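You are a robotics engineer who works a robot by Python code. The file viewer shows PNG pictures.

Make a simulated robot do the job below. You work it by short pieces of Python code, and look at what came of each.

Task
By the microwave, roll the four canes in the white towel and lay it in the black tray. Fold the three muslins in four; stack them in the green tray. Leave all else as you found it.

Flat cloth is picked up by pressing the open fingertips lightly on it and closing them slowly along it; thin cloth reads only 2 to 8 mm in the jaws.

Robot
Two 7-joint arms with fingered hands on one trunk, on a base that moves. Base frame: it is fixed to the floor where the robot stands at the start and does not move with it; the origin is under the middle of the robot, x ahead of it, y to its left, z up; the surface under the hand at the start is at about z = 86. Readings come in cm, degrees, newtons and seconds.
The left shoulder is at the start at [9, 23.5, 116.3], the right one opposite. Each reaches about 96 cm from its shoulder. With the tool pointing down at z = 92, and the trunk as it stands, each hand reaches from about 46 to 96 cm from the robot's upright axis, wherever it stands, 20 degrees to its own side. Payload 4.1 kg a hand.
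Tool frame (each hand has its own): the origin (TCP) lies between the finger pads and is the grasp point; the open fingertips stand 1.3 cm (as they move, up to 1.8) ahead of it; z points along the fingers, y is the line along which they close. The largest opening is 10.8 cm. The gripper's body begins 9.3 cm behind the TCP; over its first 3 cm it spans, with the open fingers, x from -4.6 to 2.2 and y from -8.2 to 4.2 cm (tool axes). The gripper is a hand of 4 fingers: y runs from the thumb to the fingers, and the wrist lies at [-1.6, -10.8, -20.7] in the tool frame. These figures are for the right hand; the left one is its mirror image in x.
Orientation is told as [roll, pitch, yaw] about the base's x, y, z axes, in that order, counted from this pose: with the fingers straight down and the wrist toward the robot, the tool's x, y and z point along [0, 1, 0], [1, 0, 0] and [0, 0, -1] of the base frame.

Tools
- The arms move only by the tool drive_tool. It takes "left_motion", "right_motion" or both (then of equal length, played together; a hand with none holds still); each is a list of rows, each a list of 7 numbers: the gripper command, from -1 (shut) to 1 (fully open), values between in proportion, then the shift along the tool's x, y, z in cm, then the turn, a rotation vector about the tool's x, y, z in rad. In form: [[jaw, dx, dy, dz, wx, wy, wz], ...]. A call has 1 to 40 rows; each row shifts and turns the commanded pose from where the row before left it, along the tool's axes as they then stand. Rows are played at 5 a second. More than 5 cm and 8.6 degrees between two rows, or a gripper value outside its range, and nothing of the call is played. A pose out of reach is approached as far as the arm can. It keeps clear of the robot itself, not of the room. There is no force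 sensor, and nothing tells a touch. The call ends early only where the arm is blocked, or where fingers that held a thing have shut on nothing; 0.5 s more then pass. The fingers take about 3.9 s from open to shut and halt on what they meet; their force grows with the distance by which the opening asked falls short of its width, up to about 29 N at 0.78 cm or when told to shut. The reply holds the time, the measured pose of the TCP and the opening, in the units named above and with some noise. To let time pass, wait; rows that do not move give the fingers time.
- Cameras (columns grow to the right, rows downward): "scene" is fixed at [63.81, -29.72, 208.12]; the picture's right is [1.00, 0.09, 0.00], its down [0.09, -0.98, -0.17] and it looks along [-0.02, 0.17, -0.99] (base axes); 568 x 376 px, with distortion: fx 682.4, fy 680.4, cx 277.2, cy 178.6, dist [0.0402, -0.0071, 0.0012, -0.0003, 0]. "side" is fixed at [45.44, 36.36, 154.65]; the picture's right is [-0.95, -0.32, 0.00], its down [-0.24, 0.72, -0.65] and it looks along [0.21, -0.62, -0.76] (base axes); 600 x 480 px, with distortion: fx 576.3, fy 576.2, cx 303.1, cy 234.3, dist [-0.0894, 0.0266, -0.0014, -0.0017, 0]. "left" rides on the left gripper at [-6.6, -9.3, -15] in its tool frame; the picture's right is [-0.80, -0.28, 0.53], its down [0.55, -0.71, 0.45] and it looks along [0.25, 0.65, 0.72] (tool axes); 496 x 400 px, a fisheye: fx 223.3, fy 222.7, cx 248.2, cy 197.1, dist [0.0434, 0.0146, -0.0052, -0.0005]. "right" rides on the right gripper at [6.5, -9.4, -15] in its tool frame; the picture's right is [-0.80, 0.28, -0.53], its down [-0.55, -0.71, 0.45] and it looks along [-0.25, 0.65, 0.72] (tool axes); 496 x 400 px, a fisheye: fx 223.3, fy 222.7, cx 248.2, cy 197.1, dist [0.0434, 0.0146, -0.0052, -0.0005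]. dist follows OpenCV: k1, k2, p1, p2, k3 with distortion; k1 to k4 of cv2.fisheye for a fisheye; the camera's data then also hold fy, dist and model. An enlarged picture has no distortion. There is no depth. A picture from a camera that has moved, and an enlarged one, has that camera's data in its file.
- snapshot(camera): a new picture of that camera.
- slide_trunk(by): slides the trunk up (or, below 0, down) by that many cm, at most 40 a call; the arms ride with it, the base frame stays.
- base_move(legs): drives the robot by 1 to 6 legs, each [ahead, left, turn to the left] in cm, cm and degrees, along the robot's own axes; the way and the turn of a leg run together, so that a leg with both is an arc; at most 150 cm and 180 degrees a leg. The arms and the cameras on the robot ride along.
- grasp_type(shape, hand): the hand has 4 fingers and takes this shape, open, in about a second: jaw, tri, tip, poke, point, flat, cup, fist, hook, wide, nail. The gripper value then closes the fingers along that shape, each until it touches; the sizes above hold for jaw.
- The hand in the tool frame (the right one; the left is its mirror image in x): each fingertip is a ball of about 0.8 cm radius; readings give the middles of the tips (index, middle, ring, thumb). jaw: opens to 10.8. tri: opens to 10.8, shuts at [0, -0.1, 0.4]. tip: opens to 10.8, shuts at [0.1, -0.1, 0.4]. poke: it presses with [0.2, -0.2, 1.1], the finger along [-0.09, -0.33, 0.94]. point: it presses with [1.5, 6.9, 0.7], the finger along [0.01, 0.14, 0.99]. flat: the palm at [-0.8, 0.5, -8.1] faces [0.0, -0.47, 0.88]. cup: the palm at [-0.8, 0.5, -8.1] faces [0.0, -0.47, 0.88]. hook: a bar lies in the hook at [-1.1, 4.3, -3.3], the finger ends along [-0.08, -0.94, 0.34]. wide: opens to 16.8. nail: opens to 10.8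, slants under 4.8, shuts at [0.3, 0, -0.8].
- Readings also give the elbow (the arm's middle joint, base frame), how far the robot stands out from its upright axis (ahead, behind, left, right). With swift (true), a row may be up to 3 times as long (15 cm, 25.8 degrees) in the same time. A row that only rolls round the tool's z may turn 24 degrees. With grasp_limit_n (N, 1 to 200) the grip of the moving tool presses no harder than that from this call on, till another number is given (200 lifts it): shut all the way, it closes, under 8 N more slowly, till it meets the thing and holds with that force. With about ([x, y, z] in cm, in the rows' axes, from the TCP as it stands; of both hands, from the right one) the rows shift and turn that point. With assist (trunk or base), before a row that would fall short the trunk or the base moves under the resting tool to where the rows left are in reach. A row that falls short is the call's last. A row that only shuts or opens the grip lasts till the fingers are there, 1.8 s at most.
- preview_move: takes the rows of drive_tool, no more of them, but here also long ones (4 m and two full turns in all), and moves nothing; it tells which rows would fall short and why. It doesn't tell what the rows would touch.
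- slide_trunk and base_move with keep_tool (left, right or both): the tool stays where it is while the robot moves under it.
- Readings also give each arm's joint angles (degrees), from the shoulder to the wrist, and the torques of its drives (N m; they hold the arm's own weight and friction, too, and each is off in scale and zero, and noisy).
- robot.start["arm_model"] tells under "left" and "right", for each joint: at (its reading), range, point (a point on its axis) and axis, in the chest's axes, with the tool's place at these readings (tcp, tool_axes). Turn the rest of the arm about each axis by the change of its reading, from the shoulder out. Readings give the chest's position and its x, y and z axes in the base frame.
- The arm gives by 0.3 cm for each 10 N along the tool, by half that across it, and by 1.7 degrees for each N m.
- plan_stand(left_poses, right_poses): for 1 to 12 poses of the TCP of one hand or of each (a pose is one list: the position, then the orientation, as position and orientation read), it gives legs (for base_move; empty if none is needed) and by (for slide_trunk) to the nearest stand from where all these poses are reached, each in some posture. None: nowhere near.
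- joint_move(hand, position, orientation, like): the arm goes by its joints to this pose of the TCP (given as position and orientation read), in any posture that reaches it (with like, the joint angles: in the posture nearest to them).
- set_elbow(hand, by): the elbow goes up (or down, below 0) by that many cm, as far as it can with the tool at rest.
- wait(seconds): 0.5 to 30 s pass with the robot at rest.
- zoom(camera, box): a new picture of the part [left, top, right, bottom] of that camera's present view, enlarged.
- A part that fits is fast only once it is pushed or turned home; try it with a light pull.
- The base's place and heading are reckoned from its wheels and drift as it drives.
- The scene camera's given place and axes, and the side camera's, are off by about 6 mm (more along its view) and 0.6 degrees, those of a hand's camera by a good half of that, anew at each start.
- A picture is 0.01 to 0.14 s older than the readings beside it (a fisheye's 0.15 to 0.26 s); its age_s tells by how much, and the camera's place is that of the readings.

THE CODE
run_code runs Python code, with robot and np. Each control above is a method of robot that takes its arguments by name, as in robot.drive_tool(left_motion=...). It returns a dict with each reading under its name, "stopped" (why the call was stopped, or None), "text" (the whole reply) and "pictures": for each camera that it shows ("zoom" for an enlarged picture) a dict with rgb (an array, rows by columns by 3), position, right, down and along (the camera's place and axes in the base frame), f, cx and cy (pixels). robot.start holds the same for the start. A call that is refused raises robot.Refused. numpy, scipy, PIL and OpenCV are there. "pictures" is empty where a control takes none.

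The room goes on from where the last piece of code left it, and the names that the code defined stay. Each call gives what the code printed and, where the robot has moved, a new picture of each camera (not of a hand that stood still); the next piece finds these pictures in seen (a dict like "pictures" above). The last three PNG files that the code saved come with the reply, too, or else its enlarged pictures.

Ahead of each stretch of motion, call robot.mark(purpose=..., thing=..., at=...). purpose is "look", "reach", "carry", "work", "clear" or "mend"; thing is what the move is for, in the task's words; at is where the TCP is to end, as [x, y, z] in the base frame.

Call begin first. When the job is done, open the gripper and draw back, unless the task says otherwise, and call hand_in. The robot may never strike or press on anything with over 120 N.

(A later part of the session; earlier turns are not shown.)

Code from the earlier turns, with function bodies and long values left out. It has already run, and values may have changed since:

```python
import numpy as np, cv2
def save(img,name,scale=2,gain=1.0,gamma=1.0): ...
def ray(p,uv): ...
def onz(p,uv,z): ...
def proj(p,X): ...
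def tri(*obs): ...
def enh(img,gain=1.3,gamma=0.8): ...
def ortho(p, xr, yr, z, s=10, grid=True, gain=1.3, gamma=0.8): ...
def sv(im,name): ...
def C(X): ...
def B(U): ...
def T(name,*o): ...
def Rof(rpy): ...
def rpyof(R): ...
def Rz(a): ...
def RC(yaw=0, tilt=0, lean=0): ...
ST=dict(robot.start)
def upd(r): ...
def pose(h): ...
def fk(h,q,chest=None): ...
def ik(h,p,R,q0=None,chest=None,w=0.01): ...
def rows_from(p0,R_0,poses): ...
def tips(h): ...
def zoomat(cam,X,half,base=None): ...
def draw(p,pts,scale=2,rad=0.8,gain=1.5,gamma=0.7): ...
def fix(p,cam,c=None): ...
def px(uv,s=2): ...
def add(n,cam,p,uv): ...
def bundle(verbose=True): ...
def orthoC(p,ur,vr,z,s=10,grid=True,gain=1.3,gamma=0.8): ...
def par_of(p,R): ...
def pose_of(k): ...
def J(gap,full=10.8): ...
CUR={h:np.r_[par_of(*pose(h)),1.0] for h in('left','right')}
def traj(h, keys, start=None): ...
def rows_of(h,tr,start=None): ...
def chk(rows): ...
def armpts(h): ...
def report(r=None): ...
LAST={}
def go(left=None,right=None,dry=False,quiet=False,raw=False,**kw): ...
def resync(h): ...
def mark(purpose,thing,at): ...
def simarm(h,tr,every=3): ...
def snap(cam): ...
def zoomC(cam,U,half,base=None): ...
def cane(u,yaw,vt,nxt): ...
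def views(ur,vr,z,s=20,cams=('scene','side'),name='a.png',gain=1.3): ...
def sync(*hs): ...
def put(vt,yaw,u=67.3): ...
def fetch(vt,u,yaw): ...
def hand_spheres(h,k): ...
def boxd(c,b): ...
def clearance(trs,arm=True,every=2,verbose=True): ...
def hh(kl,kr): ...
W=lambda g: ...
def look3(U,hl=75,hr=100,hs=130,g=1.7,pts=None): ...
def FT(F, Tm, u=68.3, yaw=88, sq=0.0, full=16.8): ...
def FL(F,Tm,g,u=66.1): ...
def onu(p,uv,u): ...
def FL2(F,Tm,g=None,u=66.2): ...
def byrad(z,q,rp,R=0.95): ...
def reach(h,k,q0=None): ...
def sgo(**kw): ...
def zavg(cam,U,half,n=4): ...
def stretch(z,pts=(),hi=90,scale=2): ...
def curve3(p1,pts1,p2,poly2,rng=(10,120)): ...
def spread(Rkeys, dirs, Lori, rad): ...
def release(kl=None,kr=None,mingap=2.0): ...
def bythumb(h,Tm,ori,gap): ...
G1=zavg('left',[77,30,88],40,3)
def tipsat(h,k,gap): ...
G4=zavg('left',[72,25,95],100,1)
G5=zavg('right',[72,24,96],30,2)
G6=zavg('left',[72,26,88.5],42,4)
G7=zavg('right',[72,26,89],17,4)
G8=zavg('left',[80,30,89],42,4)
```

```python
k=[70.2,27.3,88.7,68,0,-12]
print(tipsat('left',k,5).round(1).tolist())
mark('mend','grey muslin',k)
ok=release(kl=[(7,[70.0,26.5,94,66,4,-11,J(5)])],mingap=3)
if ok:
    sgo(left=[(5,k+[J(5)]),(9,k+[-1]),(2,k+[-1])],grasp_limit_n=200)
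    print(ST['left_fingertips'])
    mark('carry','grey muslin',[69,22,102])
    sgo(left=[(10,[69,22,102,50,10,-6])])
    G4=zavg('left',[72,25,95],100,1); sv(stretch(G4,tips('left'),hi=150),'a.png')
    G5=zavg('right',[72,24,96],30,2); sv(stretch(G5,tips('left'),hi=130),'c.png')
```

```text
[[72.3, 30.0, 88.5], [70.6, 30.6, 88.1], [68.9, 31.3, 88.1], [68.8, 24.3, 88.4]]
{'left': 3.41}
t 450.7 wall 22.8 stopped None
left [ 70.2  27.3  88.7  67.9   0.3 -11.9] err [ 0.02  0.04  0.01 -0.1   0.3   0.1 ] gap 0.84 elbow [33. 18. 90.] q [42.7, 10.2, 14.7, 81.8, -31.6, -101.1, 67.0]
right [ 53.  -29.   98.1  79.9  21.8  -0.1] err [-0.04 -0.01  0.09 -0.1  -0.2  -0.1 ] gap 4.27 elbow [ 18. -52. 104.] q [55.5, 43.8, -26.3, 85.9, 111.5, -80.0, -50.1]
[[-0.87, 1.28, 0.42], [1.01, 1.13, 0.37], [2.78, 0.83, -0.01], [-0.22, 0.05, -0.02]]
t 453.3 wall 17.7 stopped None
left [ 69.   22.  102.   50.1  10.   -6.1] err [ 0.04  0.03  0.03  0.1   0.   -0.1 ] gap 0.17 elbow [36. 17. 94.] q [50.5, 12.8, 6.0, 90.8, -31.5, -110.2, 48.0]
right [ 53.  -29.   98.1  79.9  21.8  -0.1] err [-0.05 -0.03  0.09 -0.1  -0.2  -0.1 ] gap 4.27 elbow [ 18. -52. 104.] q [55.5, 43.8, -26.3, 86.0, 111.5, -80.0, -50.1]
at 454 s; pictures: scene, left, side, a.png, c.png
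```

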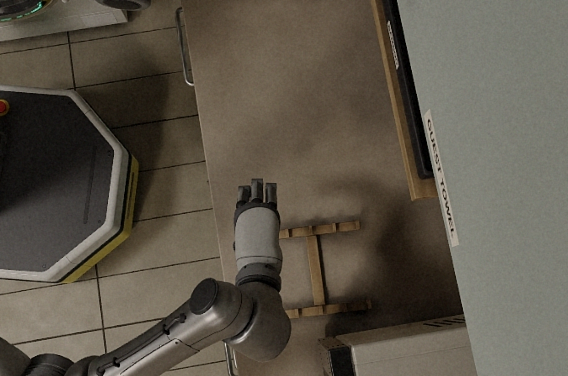

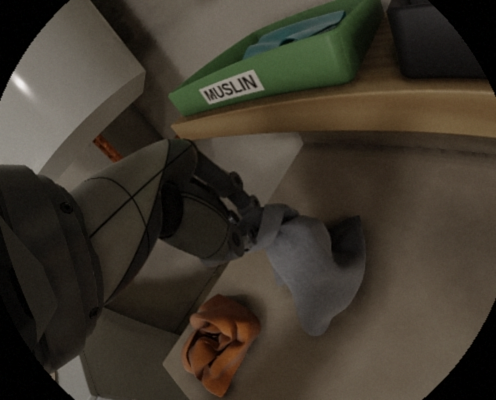

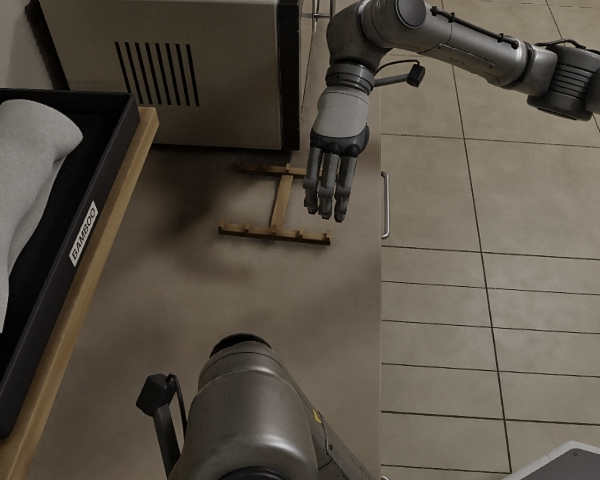

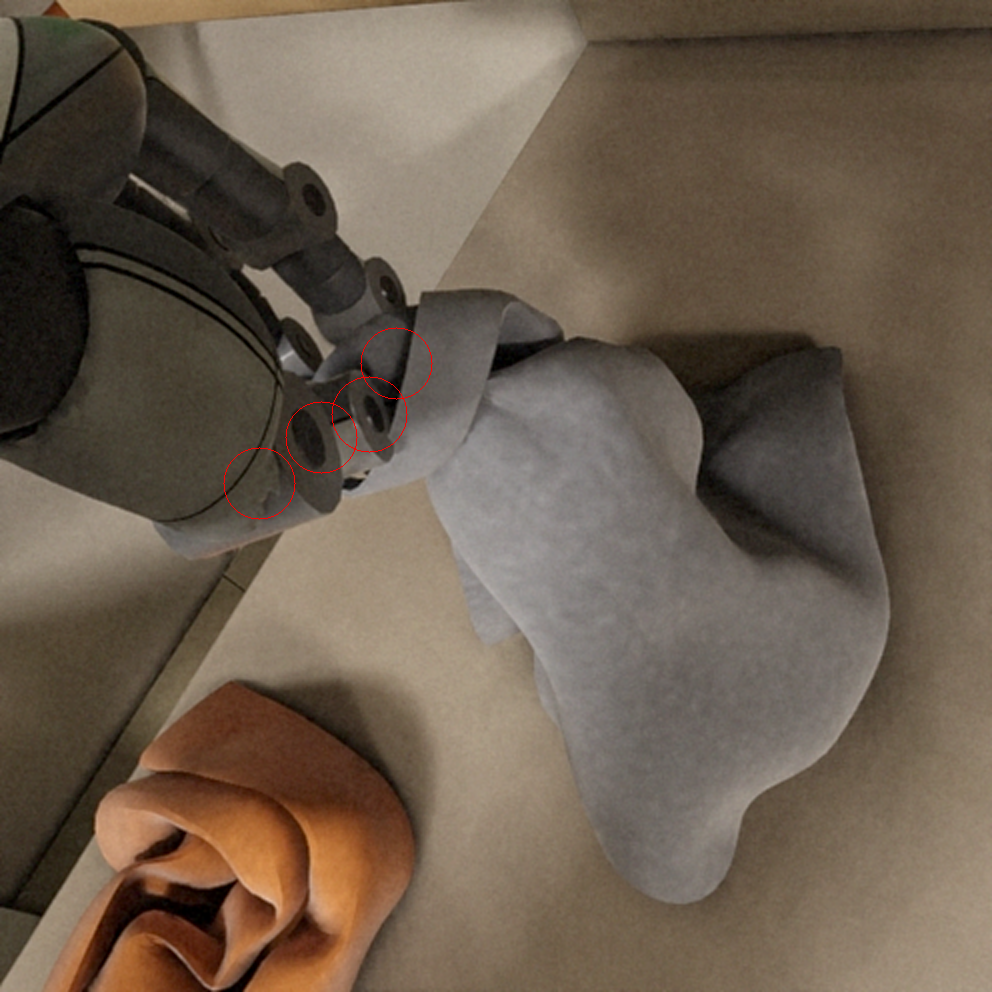

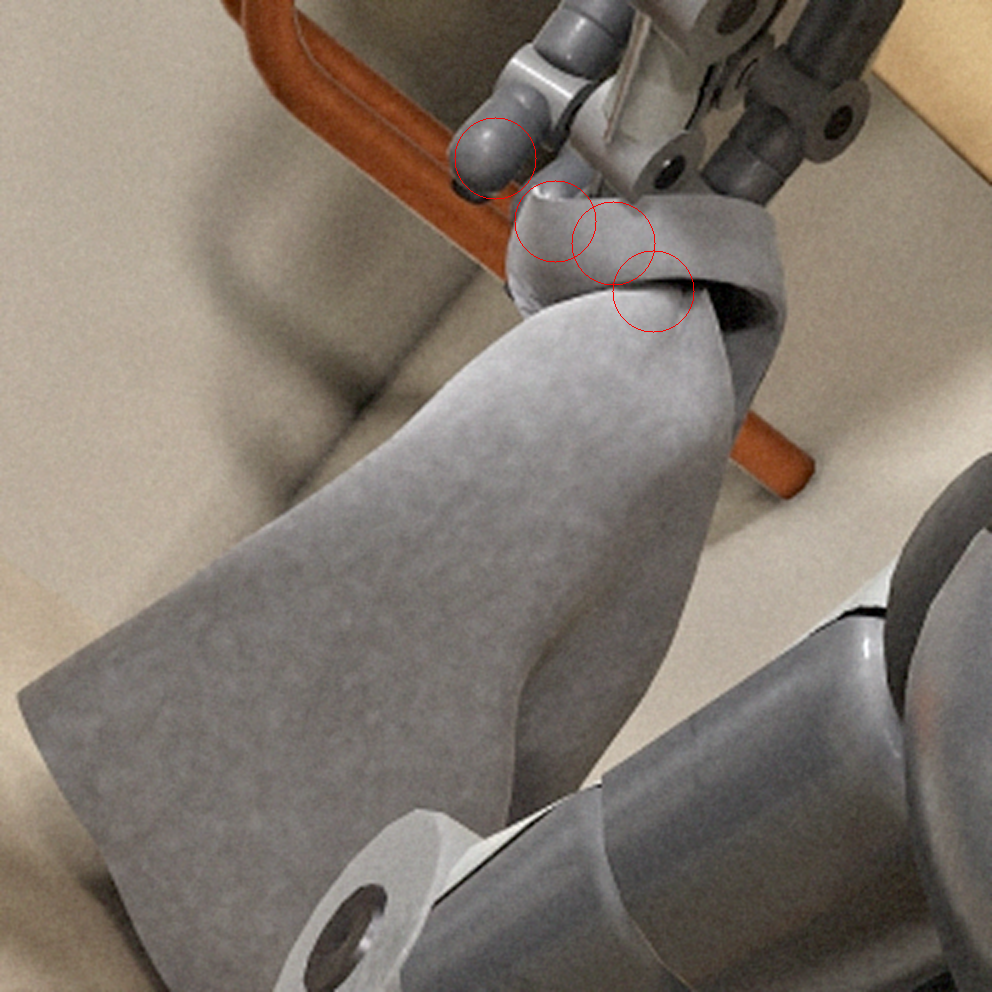

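```python
print(CUR)
p1=snap('scene'); p2=snap('side'); p3=snap('left'); p4=snap('right')
from PIL import Image
sv(p1['rgb'],'a1.png'); sv(p2['rgb'],'a2.png')
```

```text
{'left': array([ 69.,  22., 102.,  50.,  10.,  -6.,  -1.]), 'right': array([ 53.        , -29.        ,  98.        ,  80.        ,
        22.        ,   0.        ,  -0.16666667])}
at 454 s; pictures: a1.png, a2.png
```

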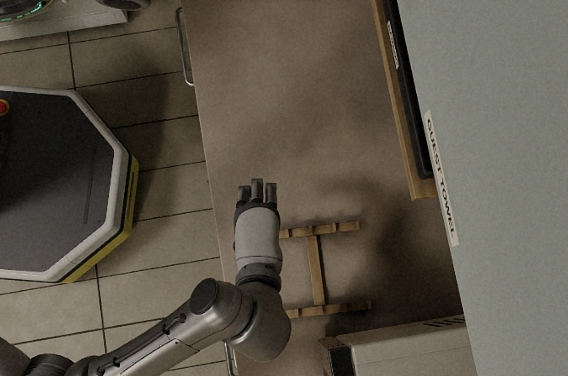

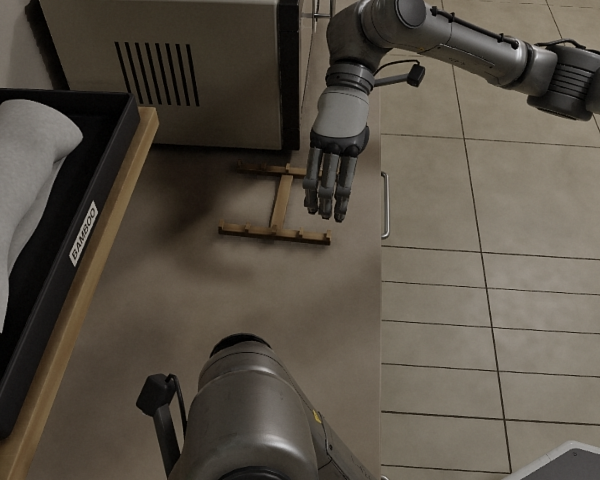

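```python
sv(stretch(p3,hi=99),'a3.png'); sv(stretch(p4,hi=99),'a4.png')
```

```text
at 454 s; pictures: a3.png, a4.png
```

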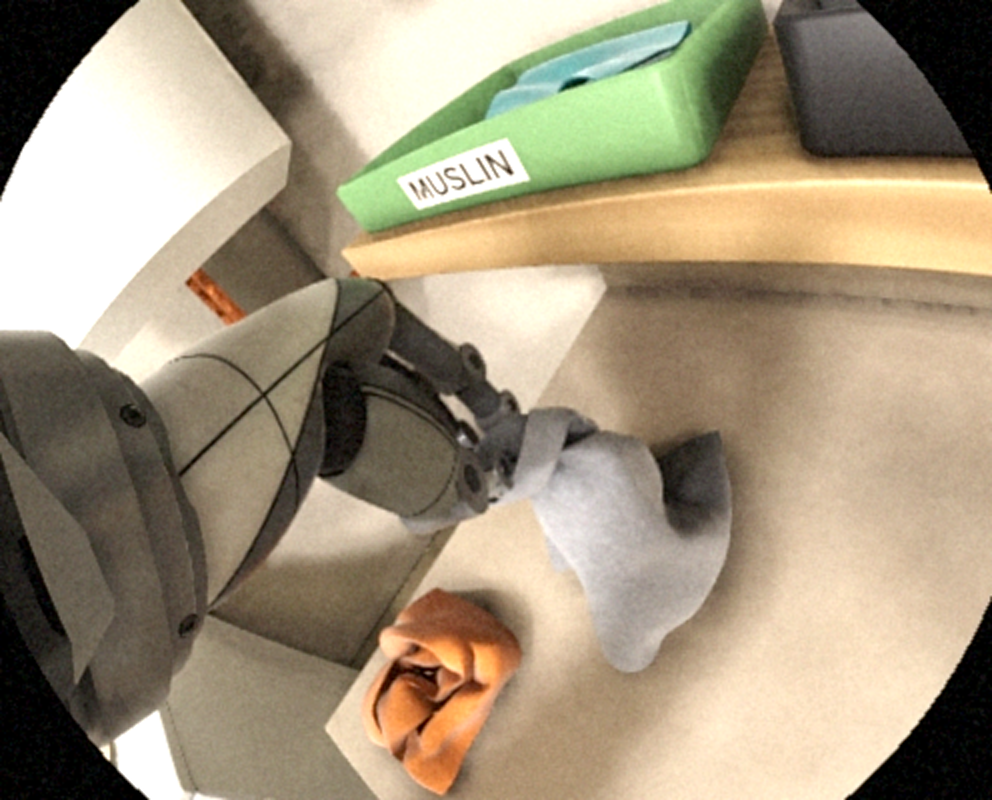

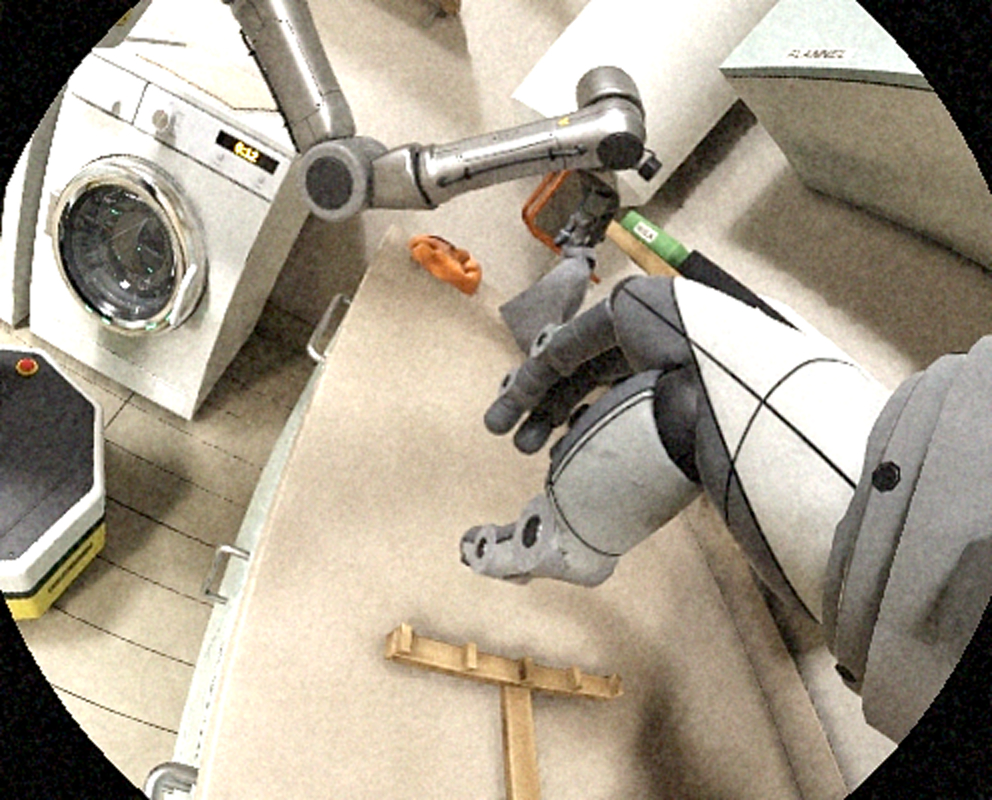

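```python
kl=[(5,[66,17,112,38,13,-4,-1]),(5,[61,6,119,18,18,-2,-1]),(6,[57,-5,121,0,20,0,-1])]
tr=traj('left',kl); print(chk(rows_of('left',tr))); clearance({'left':tr}); simarm('left',tr,3)
print(robot.preview_move(left_motion=rows_of('left',tr))['text'])
```

```text
(np.float64(3.1), np.float64(4.44))
close: {} hands (24.7, 15, (np.int64(12), np.int64(4)))
0 [ 69.  22. 103.  49.  10.  -6.] e 0.0 wrist [ 57.  13. 121.] elbow [37. 17. 94.] [  51.   13.    6.   91.  -31. -110.   47.]
3 [ 67.  18. 110.  41.  12.  -4.] e 0.0 wrist [ 53.  11. 128.] elbow [38. 12. 98.] [  59.    7.   11.   94.  -38. -112.   32.]
6 [ 64.  13. 115.  30.  15.  -3.] e 0.0 wrist [ 49.   7. 132.] elbow [ 37.   6. 101.] [  66.   -1.   14.   97.  -44. -112.   19.]
9 [ 61.   6. 119.  18.  18.  -2.] e 0.0 wrist [ 44.   3. 135.] elbow [ 35.   0. 103.] [  71.   -9.   13.  101.  -45. -112.   10.]
12 [ 58.  -1. 120.   6.  19.  -1.] e 0.0 wrist [ 41.  -1. 136.] elbow [ 32.  -4. 104.] [  73.  -15.   12.  102.  -44. -112.    6.]
15 [ 57.  -5. 121.   0.  20.   0.] e 0.0 wrist [ 40.  -3. 137.] elbow [ 31.  -5. 105.] [  74.  -18.   10.  102.  -42. -112.    5.]
every row is in reach
left fingertips at the last pose, as now bent (base frame): [[58.2, 7.8, 121.0], [57.0, 9.9, 121.0], [56.2, 11.3, 121.1], [56.8, 8.4, 121.2]]
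at 454 s; pictures: scene, side
```

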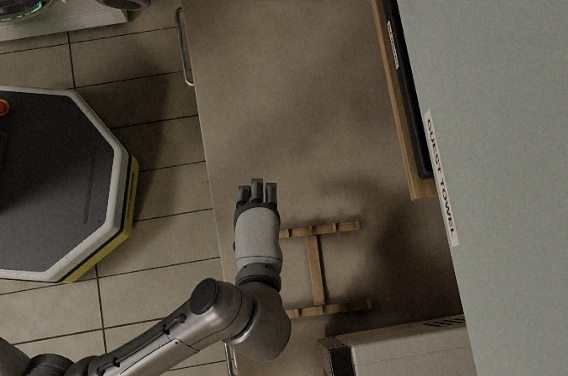

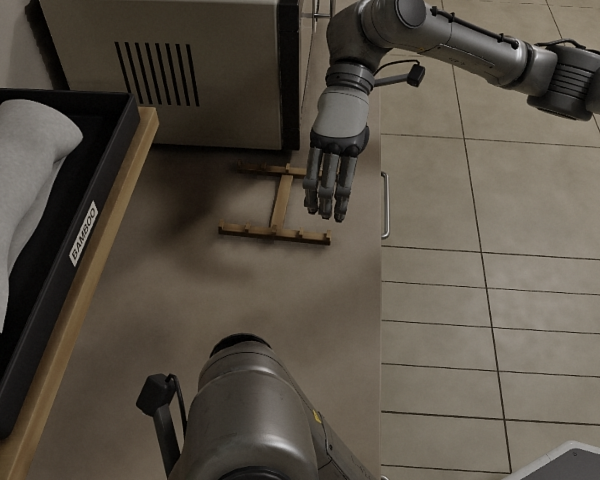

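```python
kl=[(5,[66,17,112,34,13,-4,-1]),(5,[61,6,119,6,18,-4,-1]),(6,[57,-5,121,-20,20,-5,-1])]
tr=traj('left',kl); print(chk(rows_of('left',tr))); clearance({'left':tr})
mark('carry','grey muslin',[57,-5,121])
sgo(left=kl,grasp_limit_n=200)
pr=snap('right'); pl=snap('left')
z1=zavg('side',[57,-5,105],130); z2=zavg('right',[57,-5,105],130,n=2)
sv(stretch(z1,hi=170),'b1.png'); sv(stretch(z2,hi=255),'b2.png'); sv(stretch(pl,hi=255),'b3.png')
```

```text
(np.float64(3.1), np.float64(6.25))
left 14 ik err 1.2 [  77.  -20.   25.  108.  -27. -112.  -11.]
left 15 ik err 1.4 [  77.  -20.   24.  108.  -25. -112.  -11.]
close: {} hands (24.0, 12, (np.int64(12), np.int64(4)))
t 457.8 wall 21.4 stopped None
left [ 58.5  -0.8 120.4 -10.1  19.4  -4.6] err [ 1.45  4.16 -0.57  9.9  -0.6   0.4 ] gap 0.14 elbow [ 33.  -3. 105.] q [74.6, -14.3, 19.7, 109.6, -27.8, -115.9, -5.4]
right [ 53.  -29.   98.1  79.9  21.8  -0.1] err [-0.03 -0.04  0.08 -0.1  -0.2  -0.1 ] gap 4.27 elbow [ 18. -52. 104.] q [55.6, 43.8, -26.3, 85.9, 111.5, -80.0, -50.0]
at 459 s; pictures: scene, left, side, b1.png, b2.png, b3.png
```

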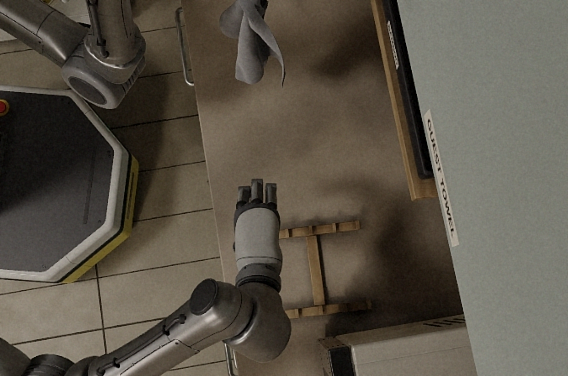

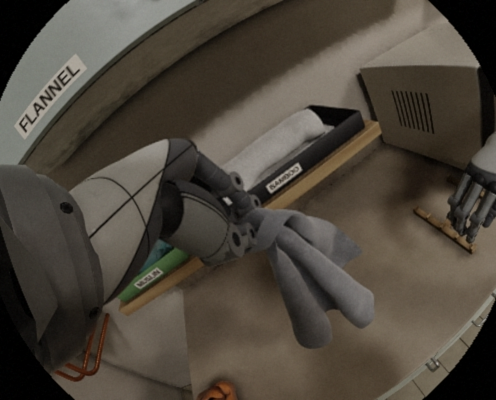

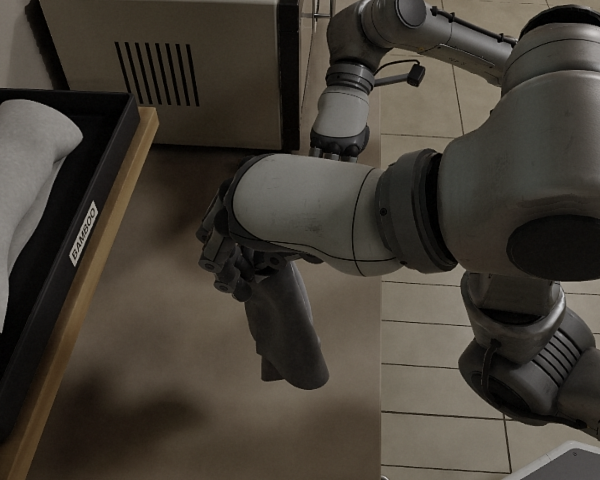

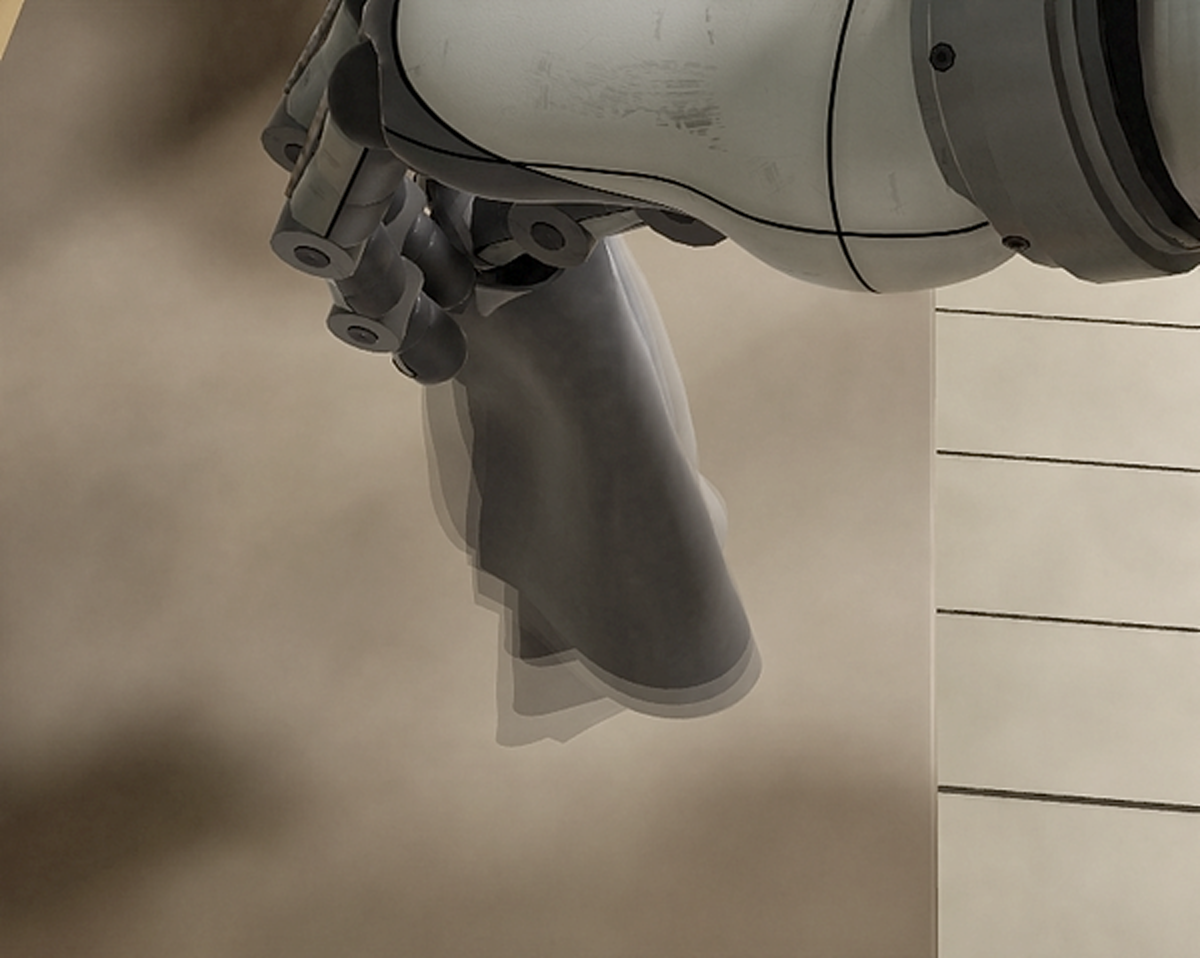

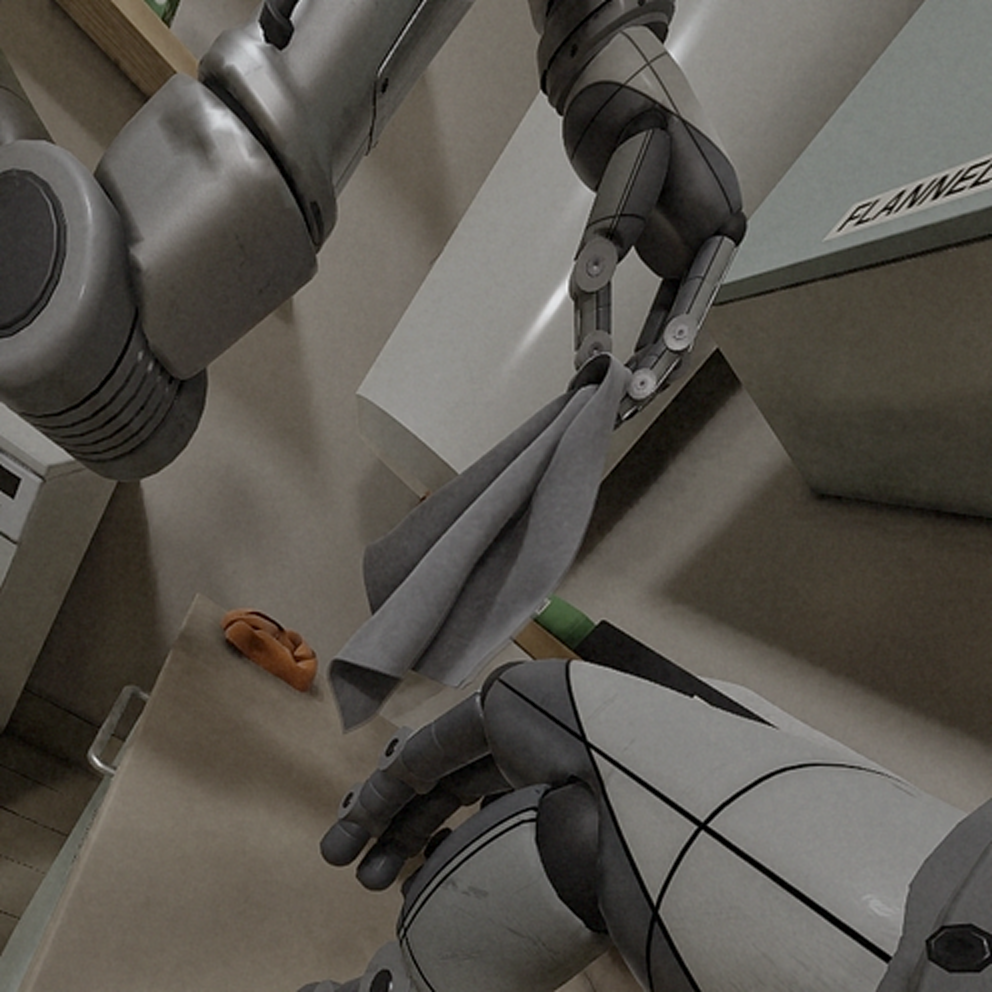

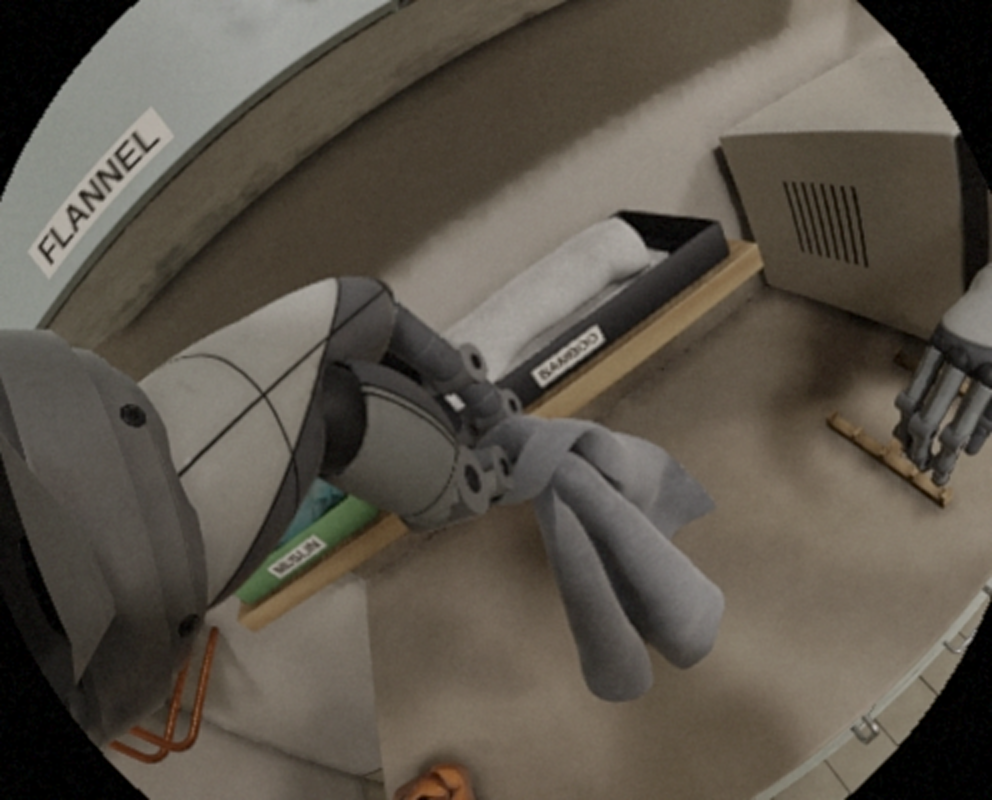

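```python
print(LAST['r']['text'][:1500])
sync('left'); CUR['left'][6]=-1; print(CUR['left'])
import time
for i in range(6): snap('side')
G1=zavg('scene',[58,0,100],60); G2=zavg('right',[58,-1,107],75,n=2); G3=zavg('left',[58,-1,105],90,n=2); G4=zavg('side',[58,-1,105],110,n=2)
sv(stretch(G1,hi=150),'b1.png'); sv(stretch(G2,hi=170),'b2.png'); sv(stretch(G3,hi=190),'b3.png')
```

```text
time: 457.8
left_position: [56.99, 13.03, 120.43]
left_orientation: [-4.6, -19.4, 3.6]
left_finger_gap: 0.14
left_shape: jaw
left_fingertips: [[-1.32, 1.25, 0.5], [0.95, 0.77, 0.25], [2.7, 0.26, -0.09], [-0.32, 0.24, -0.11]]
left_joint angles: [74.6, -14.3, 19.7, 109.6, -27.8, -115.9, -5.4]
left_joint torques: [22.86, 3.52, -2.27, 2.41, 0.0, 1.09, 0.12]
left_elbow: [32.9, 4.8, 105.2]
left hand out of reach, approached as far as the arm can: row 14 (row 14: the arm would meet the robot's body; short by 2.2 cm and 5.0 degrees)
right_position: [58.34, -15.67, 98.08]
right_orientation: [-0.1, -21.8, 93.6]
right_finger_gap: 4.27
right_shape: jaw
right_fingertips: [[0.78, 3.0, 0.42], [-0.9, 3.03, 0.47], [-2.83, 3.13, 0.12], [-0.27, -2.95, 0.29]]
right_joint angles: [55.6, 43.8, -26.3, 85.9, 111.5, -80.0, -50.0]
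right_joint torques: [22.05, 8.93, 9.65, 4.56, 0.49, 0.56, 0.17]
right_elbow: [30.2, -46.2, 104.1]
left joints allow a turn about the tool's z of: [0.0, 0.0]
trunk travel left (down, up): [-65.8, 28.2]
robot x, y, heading: [-9.19, -2.21, 0.1]
stands out: [75.0, 29.0, 32.0, 53.0]
chest position: [-8.47, -2.33, 115.0]
chest axes: [[1.0, 0.0008, -0.0049], [-0.0008, 1.0, 0.001], [0.0049, -0.001, 1.0]]
[ 58.45458539  -0.83812091 120.43       -10.1         19.4
  -4.6         -1.        ]
at 461 s; pictures: b1.png, b2.png, b3.png
```

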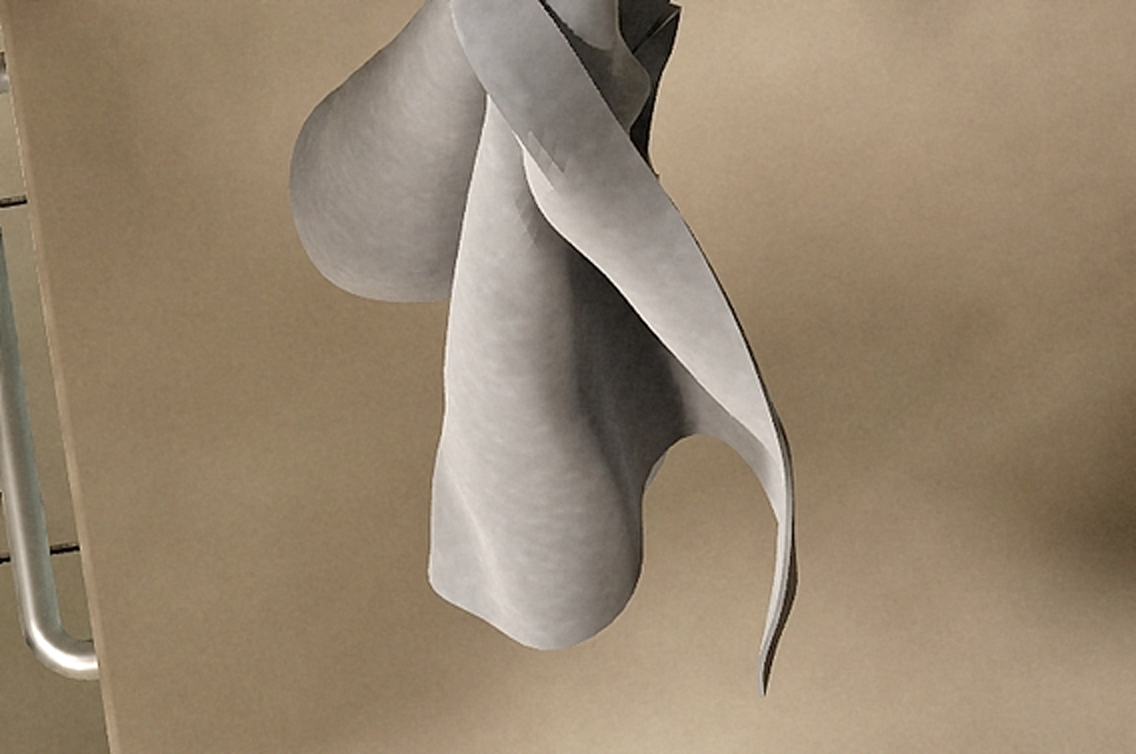

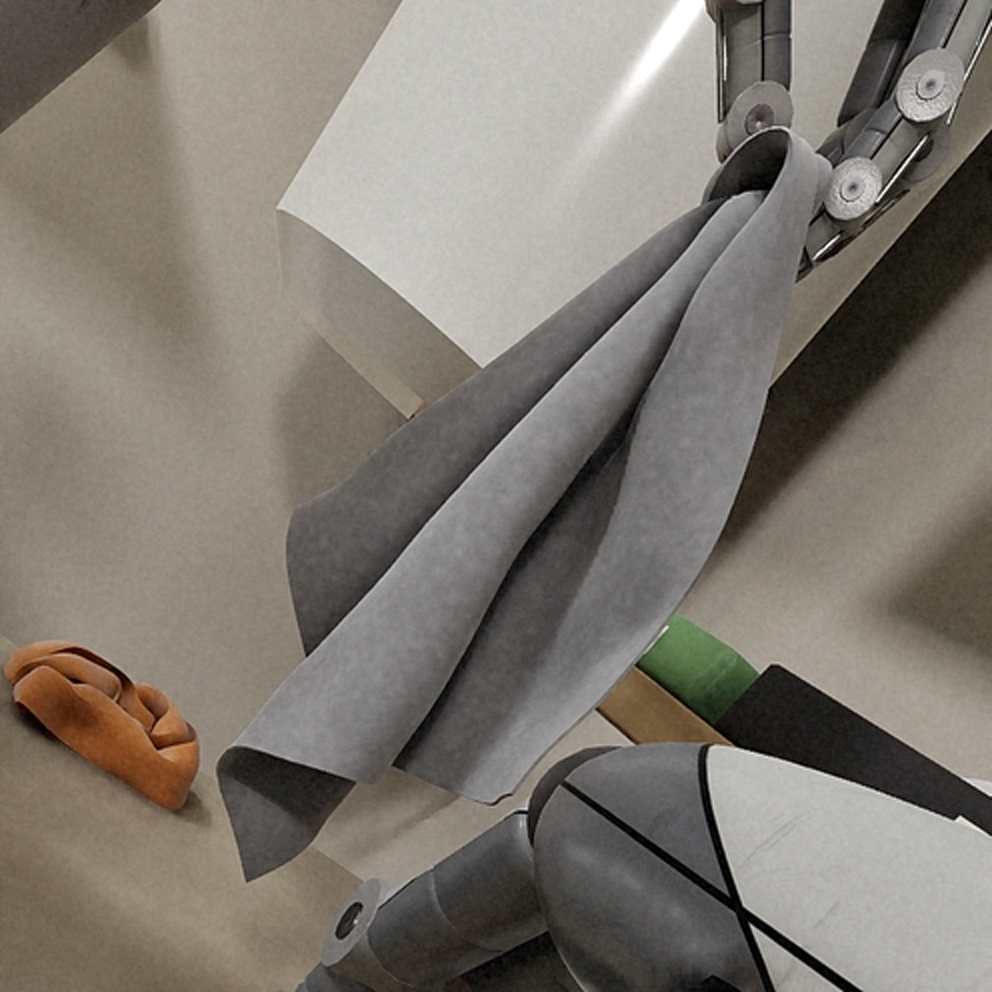

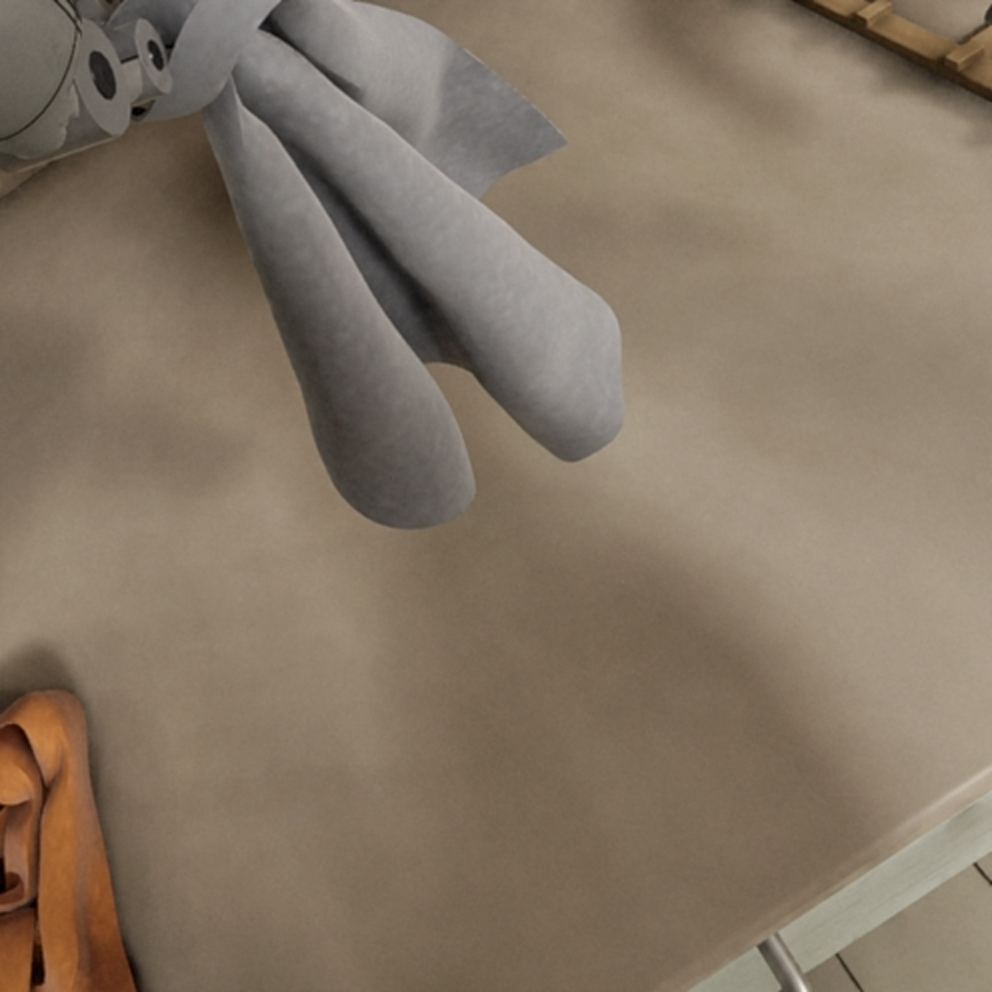

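```python
A=T('A',(G1,px((764,694))),(G2,px((511,796))),(G3,px((566,142))))
T('A13',(G1,px((764,694))),(G3,px((566,142))))
T('A12',(G1,px((764,694))),(G2,px((511,796))))
print('upper edge'); eU=curve3(G3,[(540,114),(500,77),(460,44),(420,20)],G1,[(764,694),(780,640),(797,580),(793,480),(780,410),(740,320),(690,225),(640,150)],rng=(10,60))
print('upper edge via R'); eU2=curve3(G3,[(540,114),(500,77),(460,44),(420,20)],G2,[(511,796),(545,755),(600,703),(670,620),(720,545),(745,470),(770,390)],rng=(10,60))
print('lower edge'); eL=curve3(G3,[(540,157),(510,172),(490,186)],G1,[(764,694),(761,670),(772,600),(778,520),(760,475),(720,440),(690,435),(650,470)],rng=(10,60))
Bc=T('bottom',(G2,px((247,881))),(G4,px((0,0)))) if 0 else None
sv(stretch(G4,hi=150),'b4.png')
```

```text
A [ 61.2    3.64 104.36] ctr [ 60.32 -10.96 104.36] [0.14, 0.13, 0.05]
A13 [ 61.3    3.63 104.26] ctr [ 60.42 -10.99 104.26] [0.07, 0.07]
A12 [ 61.21   3.7  104.34] ctr [ 60.34 -10.9  104.34] [0.13, 0.13]
upper edge
(540, 114) [ 60.8 -10.7 106. ] px err 0.5
(500, 77) [ 61.2 -10.2 108.5] px err 0.4
(460, 44) [ 61.3  -9.4 111. ] px err 0.4
(420, 20) [ 61.2  -8.6 113.2] px err 0.0
upper edge via R
(540, 114) [ 60.4 -10.6 106.6] px err 0.3
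(500, 77) [ 60.8 -10.  109. ] px err 0.4
(460, 44) [ 60.9  -9.3 111.5] px err 0.5
(420, 20) [ 60.8  -8.4 113.7] px err 0.2
lower edge
(540, 157) [ 60.6 -10.  104. ] px err 0.4
(510, 172) [ 61.   -8.8 103.8] px err 0.4
(490, 186) [ 61.2  -7.8 103.4] px err 0.4
at 461 s; pictures: b4.png
```

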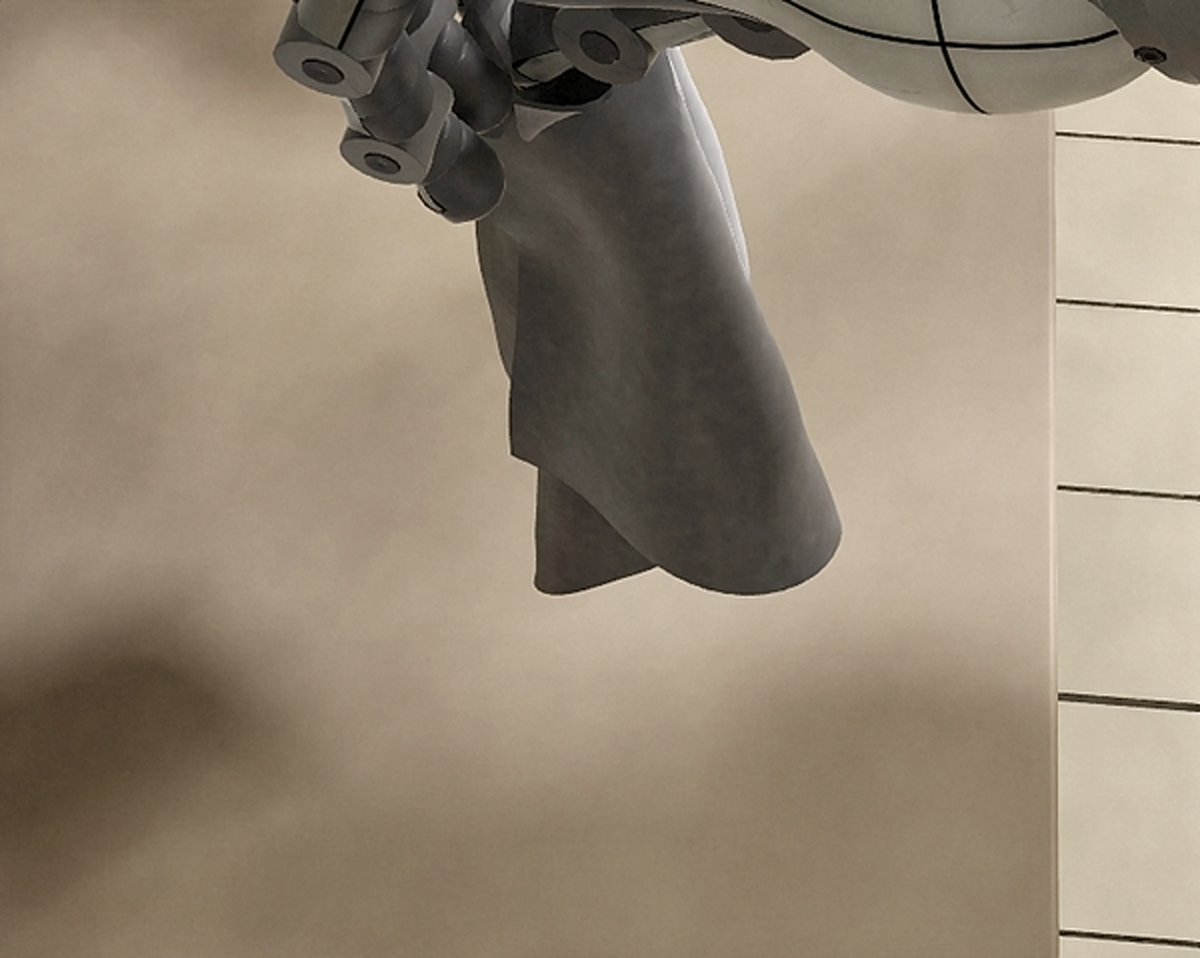

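```python
A=np.array([60.37,-10.97,104.3]); dU=np.array([0.13,0.17,0.977]); dL=np.array([0.24,0.935,-0.26])
n=np.cross(dL,dU); n/=np.linalg.norm(n); print('normal',n, 'yaw',np.degrees(np.arctan2(n[1],n[0])))
pin=A+1.45*dU+1.45*dL; ori=(-14,3,66)
Rg=RC(*ori); zc=C(B(pin)+Rg[:,2])-pin; yc=C(B(pin)+Rg[:,1])-pin; xc=C(B(pin)+Rg[:,0])-pin; print(pin,xc,yc,zc)
g=pin-0.35*zc
kr=[(7,[55,-25,103,40,14,26,J(3.8)]),(7,list(g-7.5*zc)+[0,5,58,J(3.3)]),(3,list(g-3.5*zc)+[-14,3,66,J(3.3)]),(4,list(g)+list(ori)+[J(3.3)])]
tr=traj('right',kr); print(chk(rows_of('right',tr))); clearance({'right':tr}); simarm('right',tr,4)
print(robot.preview_move(right_motion=rows_of('right',tr))['text'])
print(tipsat('right',tr[-1],3.3).round(1))
tp=[B(t) for t in tipsat('right',tr[-1],3.3)]
sv(stretch(G1,tp,hi=150),'b1.png'); sv(stretch(G3,tp,hi=190),'b3.png')
```

```text
normal [ 0.95977303 -0.26886212 -0.08092521] yaw -15.649203077558186
[ 60.9065   -9.36775 105.33965] [0.0535  0.40775 0.91035] [ 0.9735  -0.24225  0.05035] [ 0.2435   0.87775 -0.40965]
(np.float64(1.82), np.float64(7.83))
close: {} hands (13.9, 20, (np.int64(12), np.int64(9)))
0 [ 53. -29.  98.  78.  22.   1.] e 0.0 wrist [ 51. -47. 113.] elbow [ 19. -52. 104.] [ 56.  43. -27.  85. 111. -80. -49.]
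4 [ 54. -27. 101.  54.  17.  17.] e 0.0 wrist [ 51. -44. 117.] elbow [ 19. -52. 106.] [ 59.  45. -30.  90. 105. -72. -18.]
8 [ 56. -23. 105.  28.  11.  35.] e 0.0 wrist [ 50. -41. 118.] elbow [ 20. -52. 106.] [ 60.  45. -32.  94.  97. -64.  16.]
12 [ 59. -18. 108.   5.   6.  54.] e 0.0 wrist [ 48. -36. 118.] elbow [ 20. -49. 103.] [ 56.  39. -30. 101.  79. -55.  54.]
16 [ 60. -13. 107. -14.   3.  66.] e 0.0 wrist [ 44. -29. 113.] elbow [ 20. -42.  93.] [ 46.  23. -27. 109.  43. -57.  82.]
20 [ 61. -10. 105. -14.   3.  66.] e 0.0 wrist [ 45. -26. 112.] elbow [ 21. -39.  92.] [ 46.  19. -29. 106.  38. -55.  83.]
every row is in reach
right fingertips at the last pose, as now bent (base frame): [[64.3, 5.6, 106.2], [64.4, 4.9, 104.7], [64.6, 3.9, 103.1], [58.4, 5.1, 104.9]]
[[ 63.3  -9.5 106.3]
 [ 63.2 -10.3 104.5]
 [ 63.  -11.4 103. ]
 [ 58.5  -8.9 105.1]]
at 461 s; pictures: scene, side, b1.png, b3.png
```

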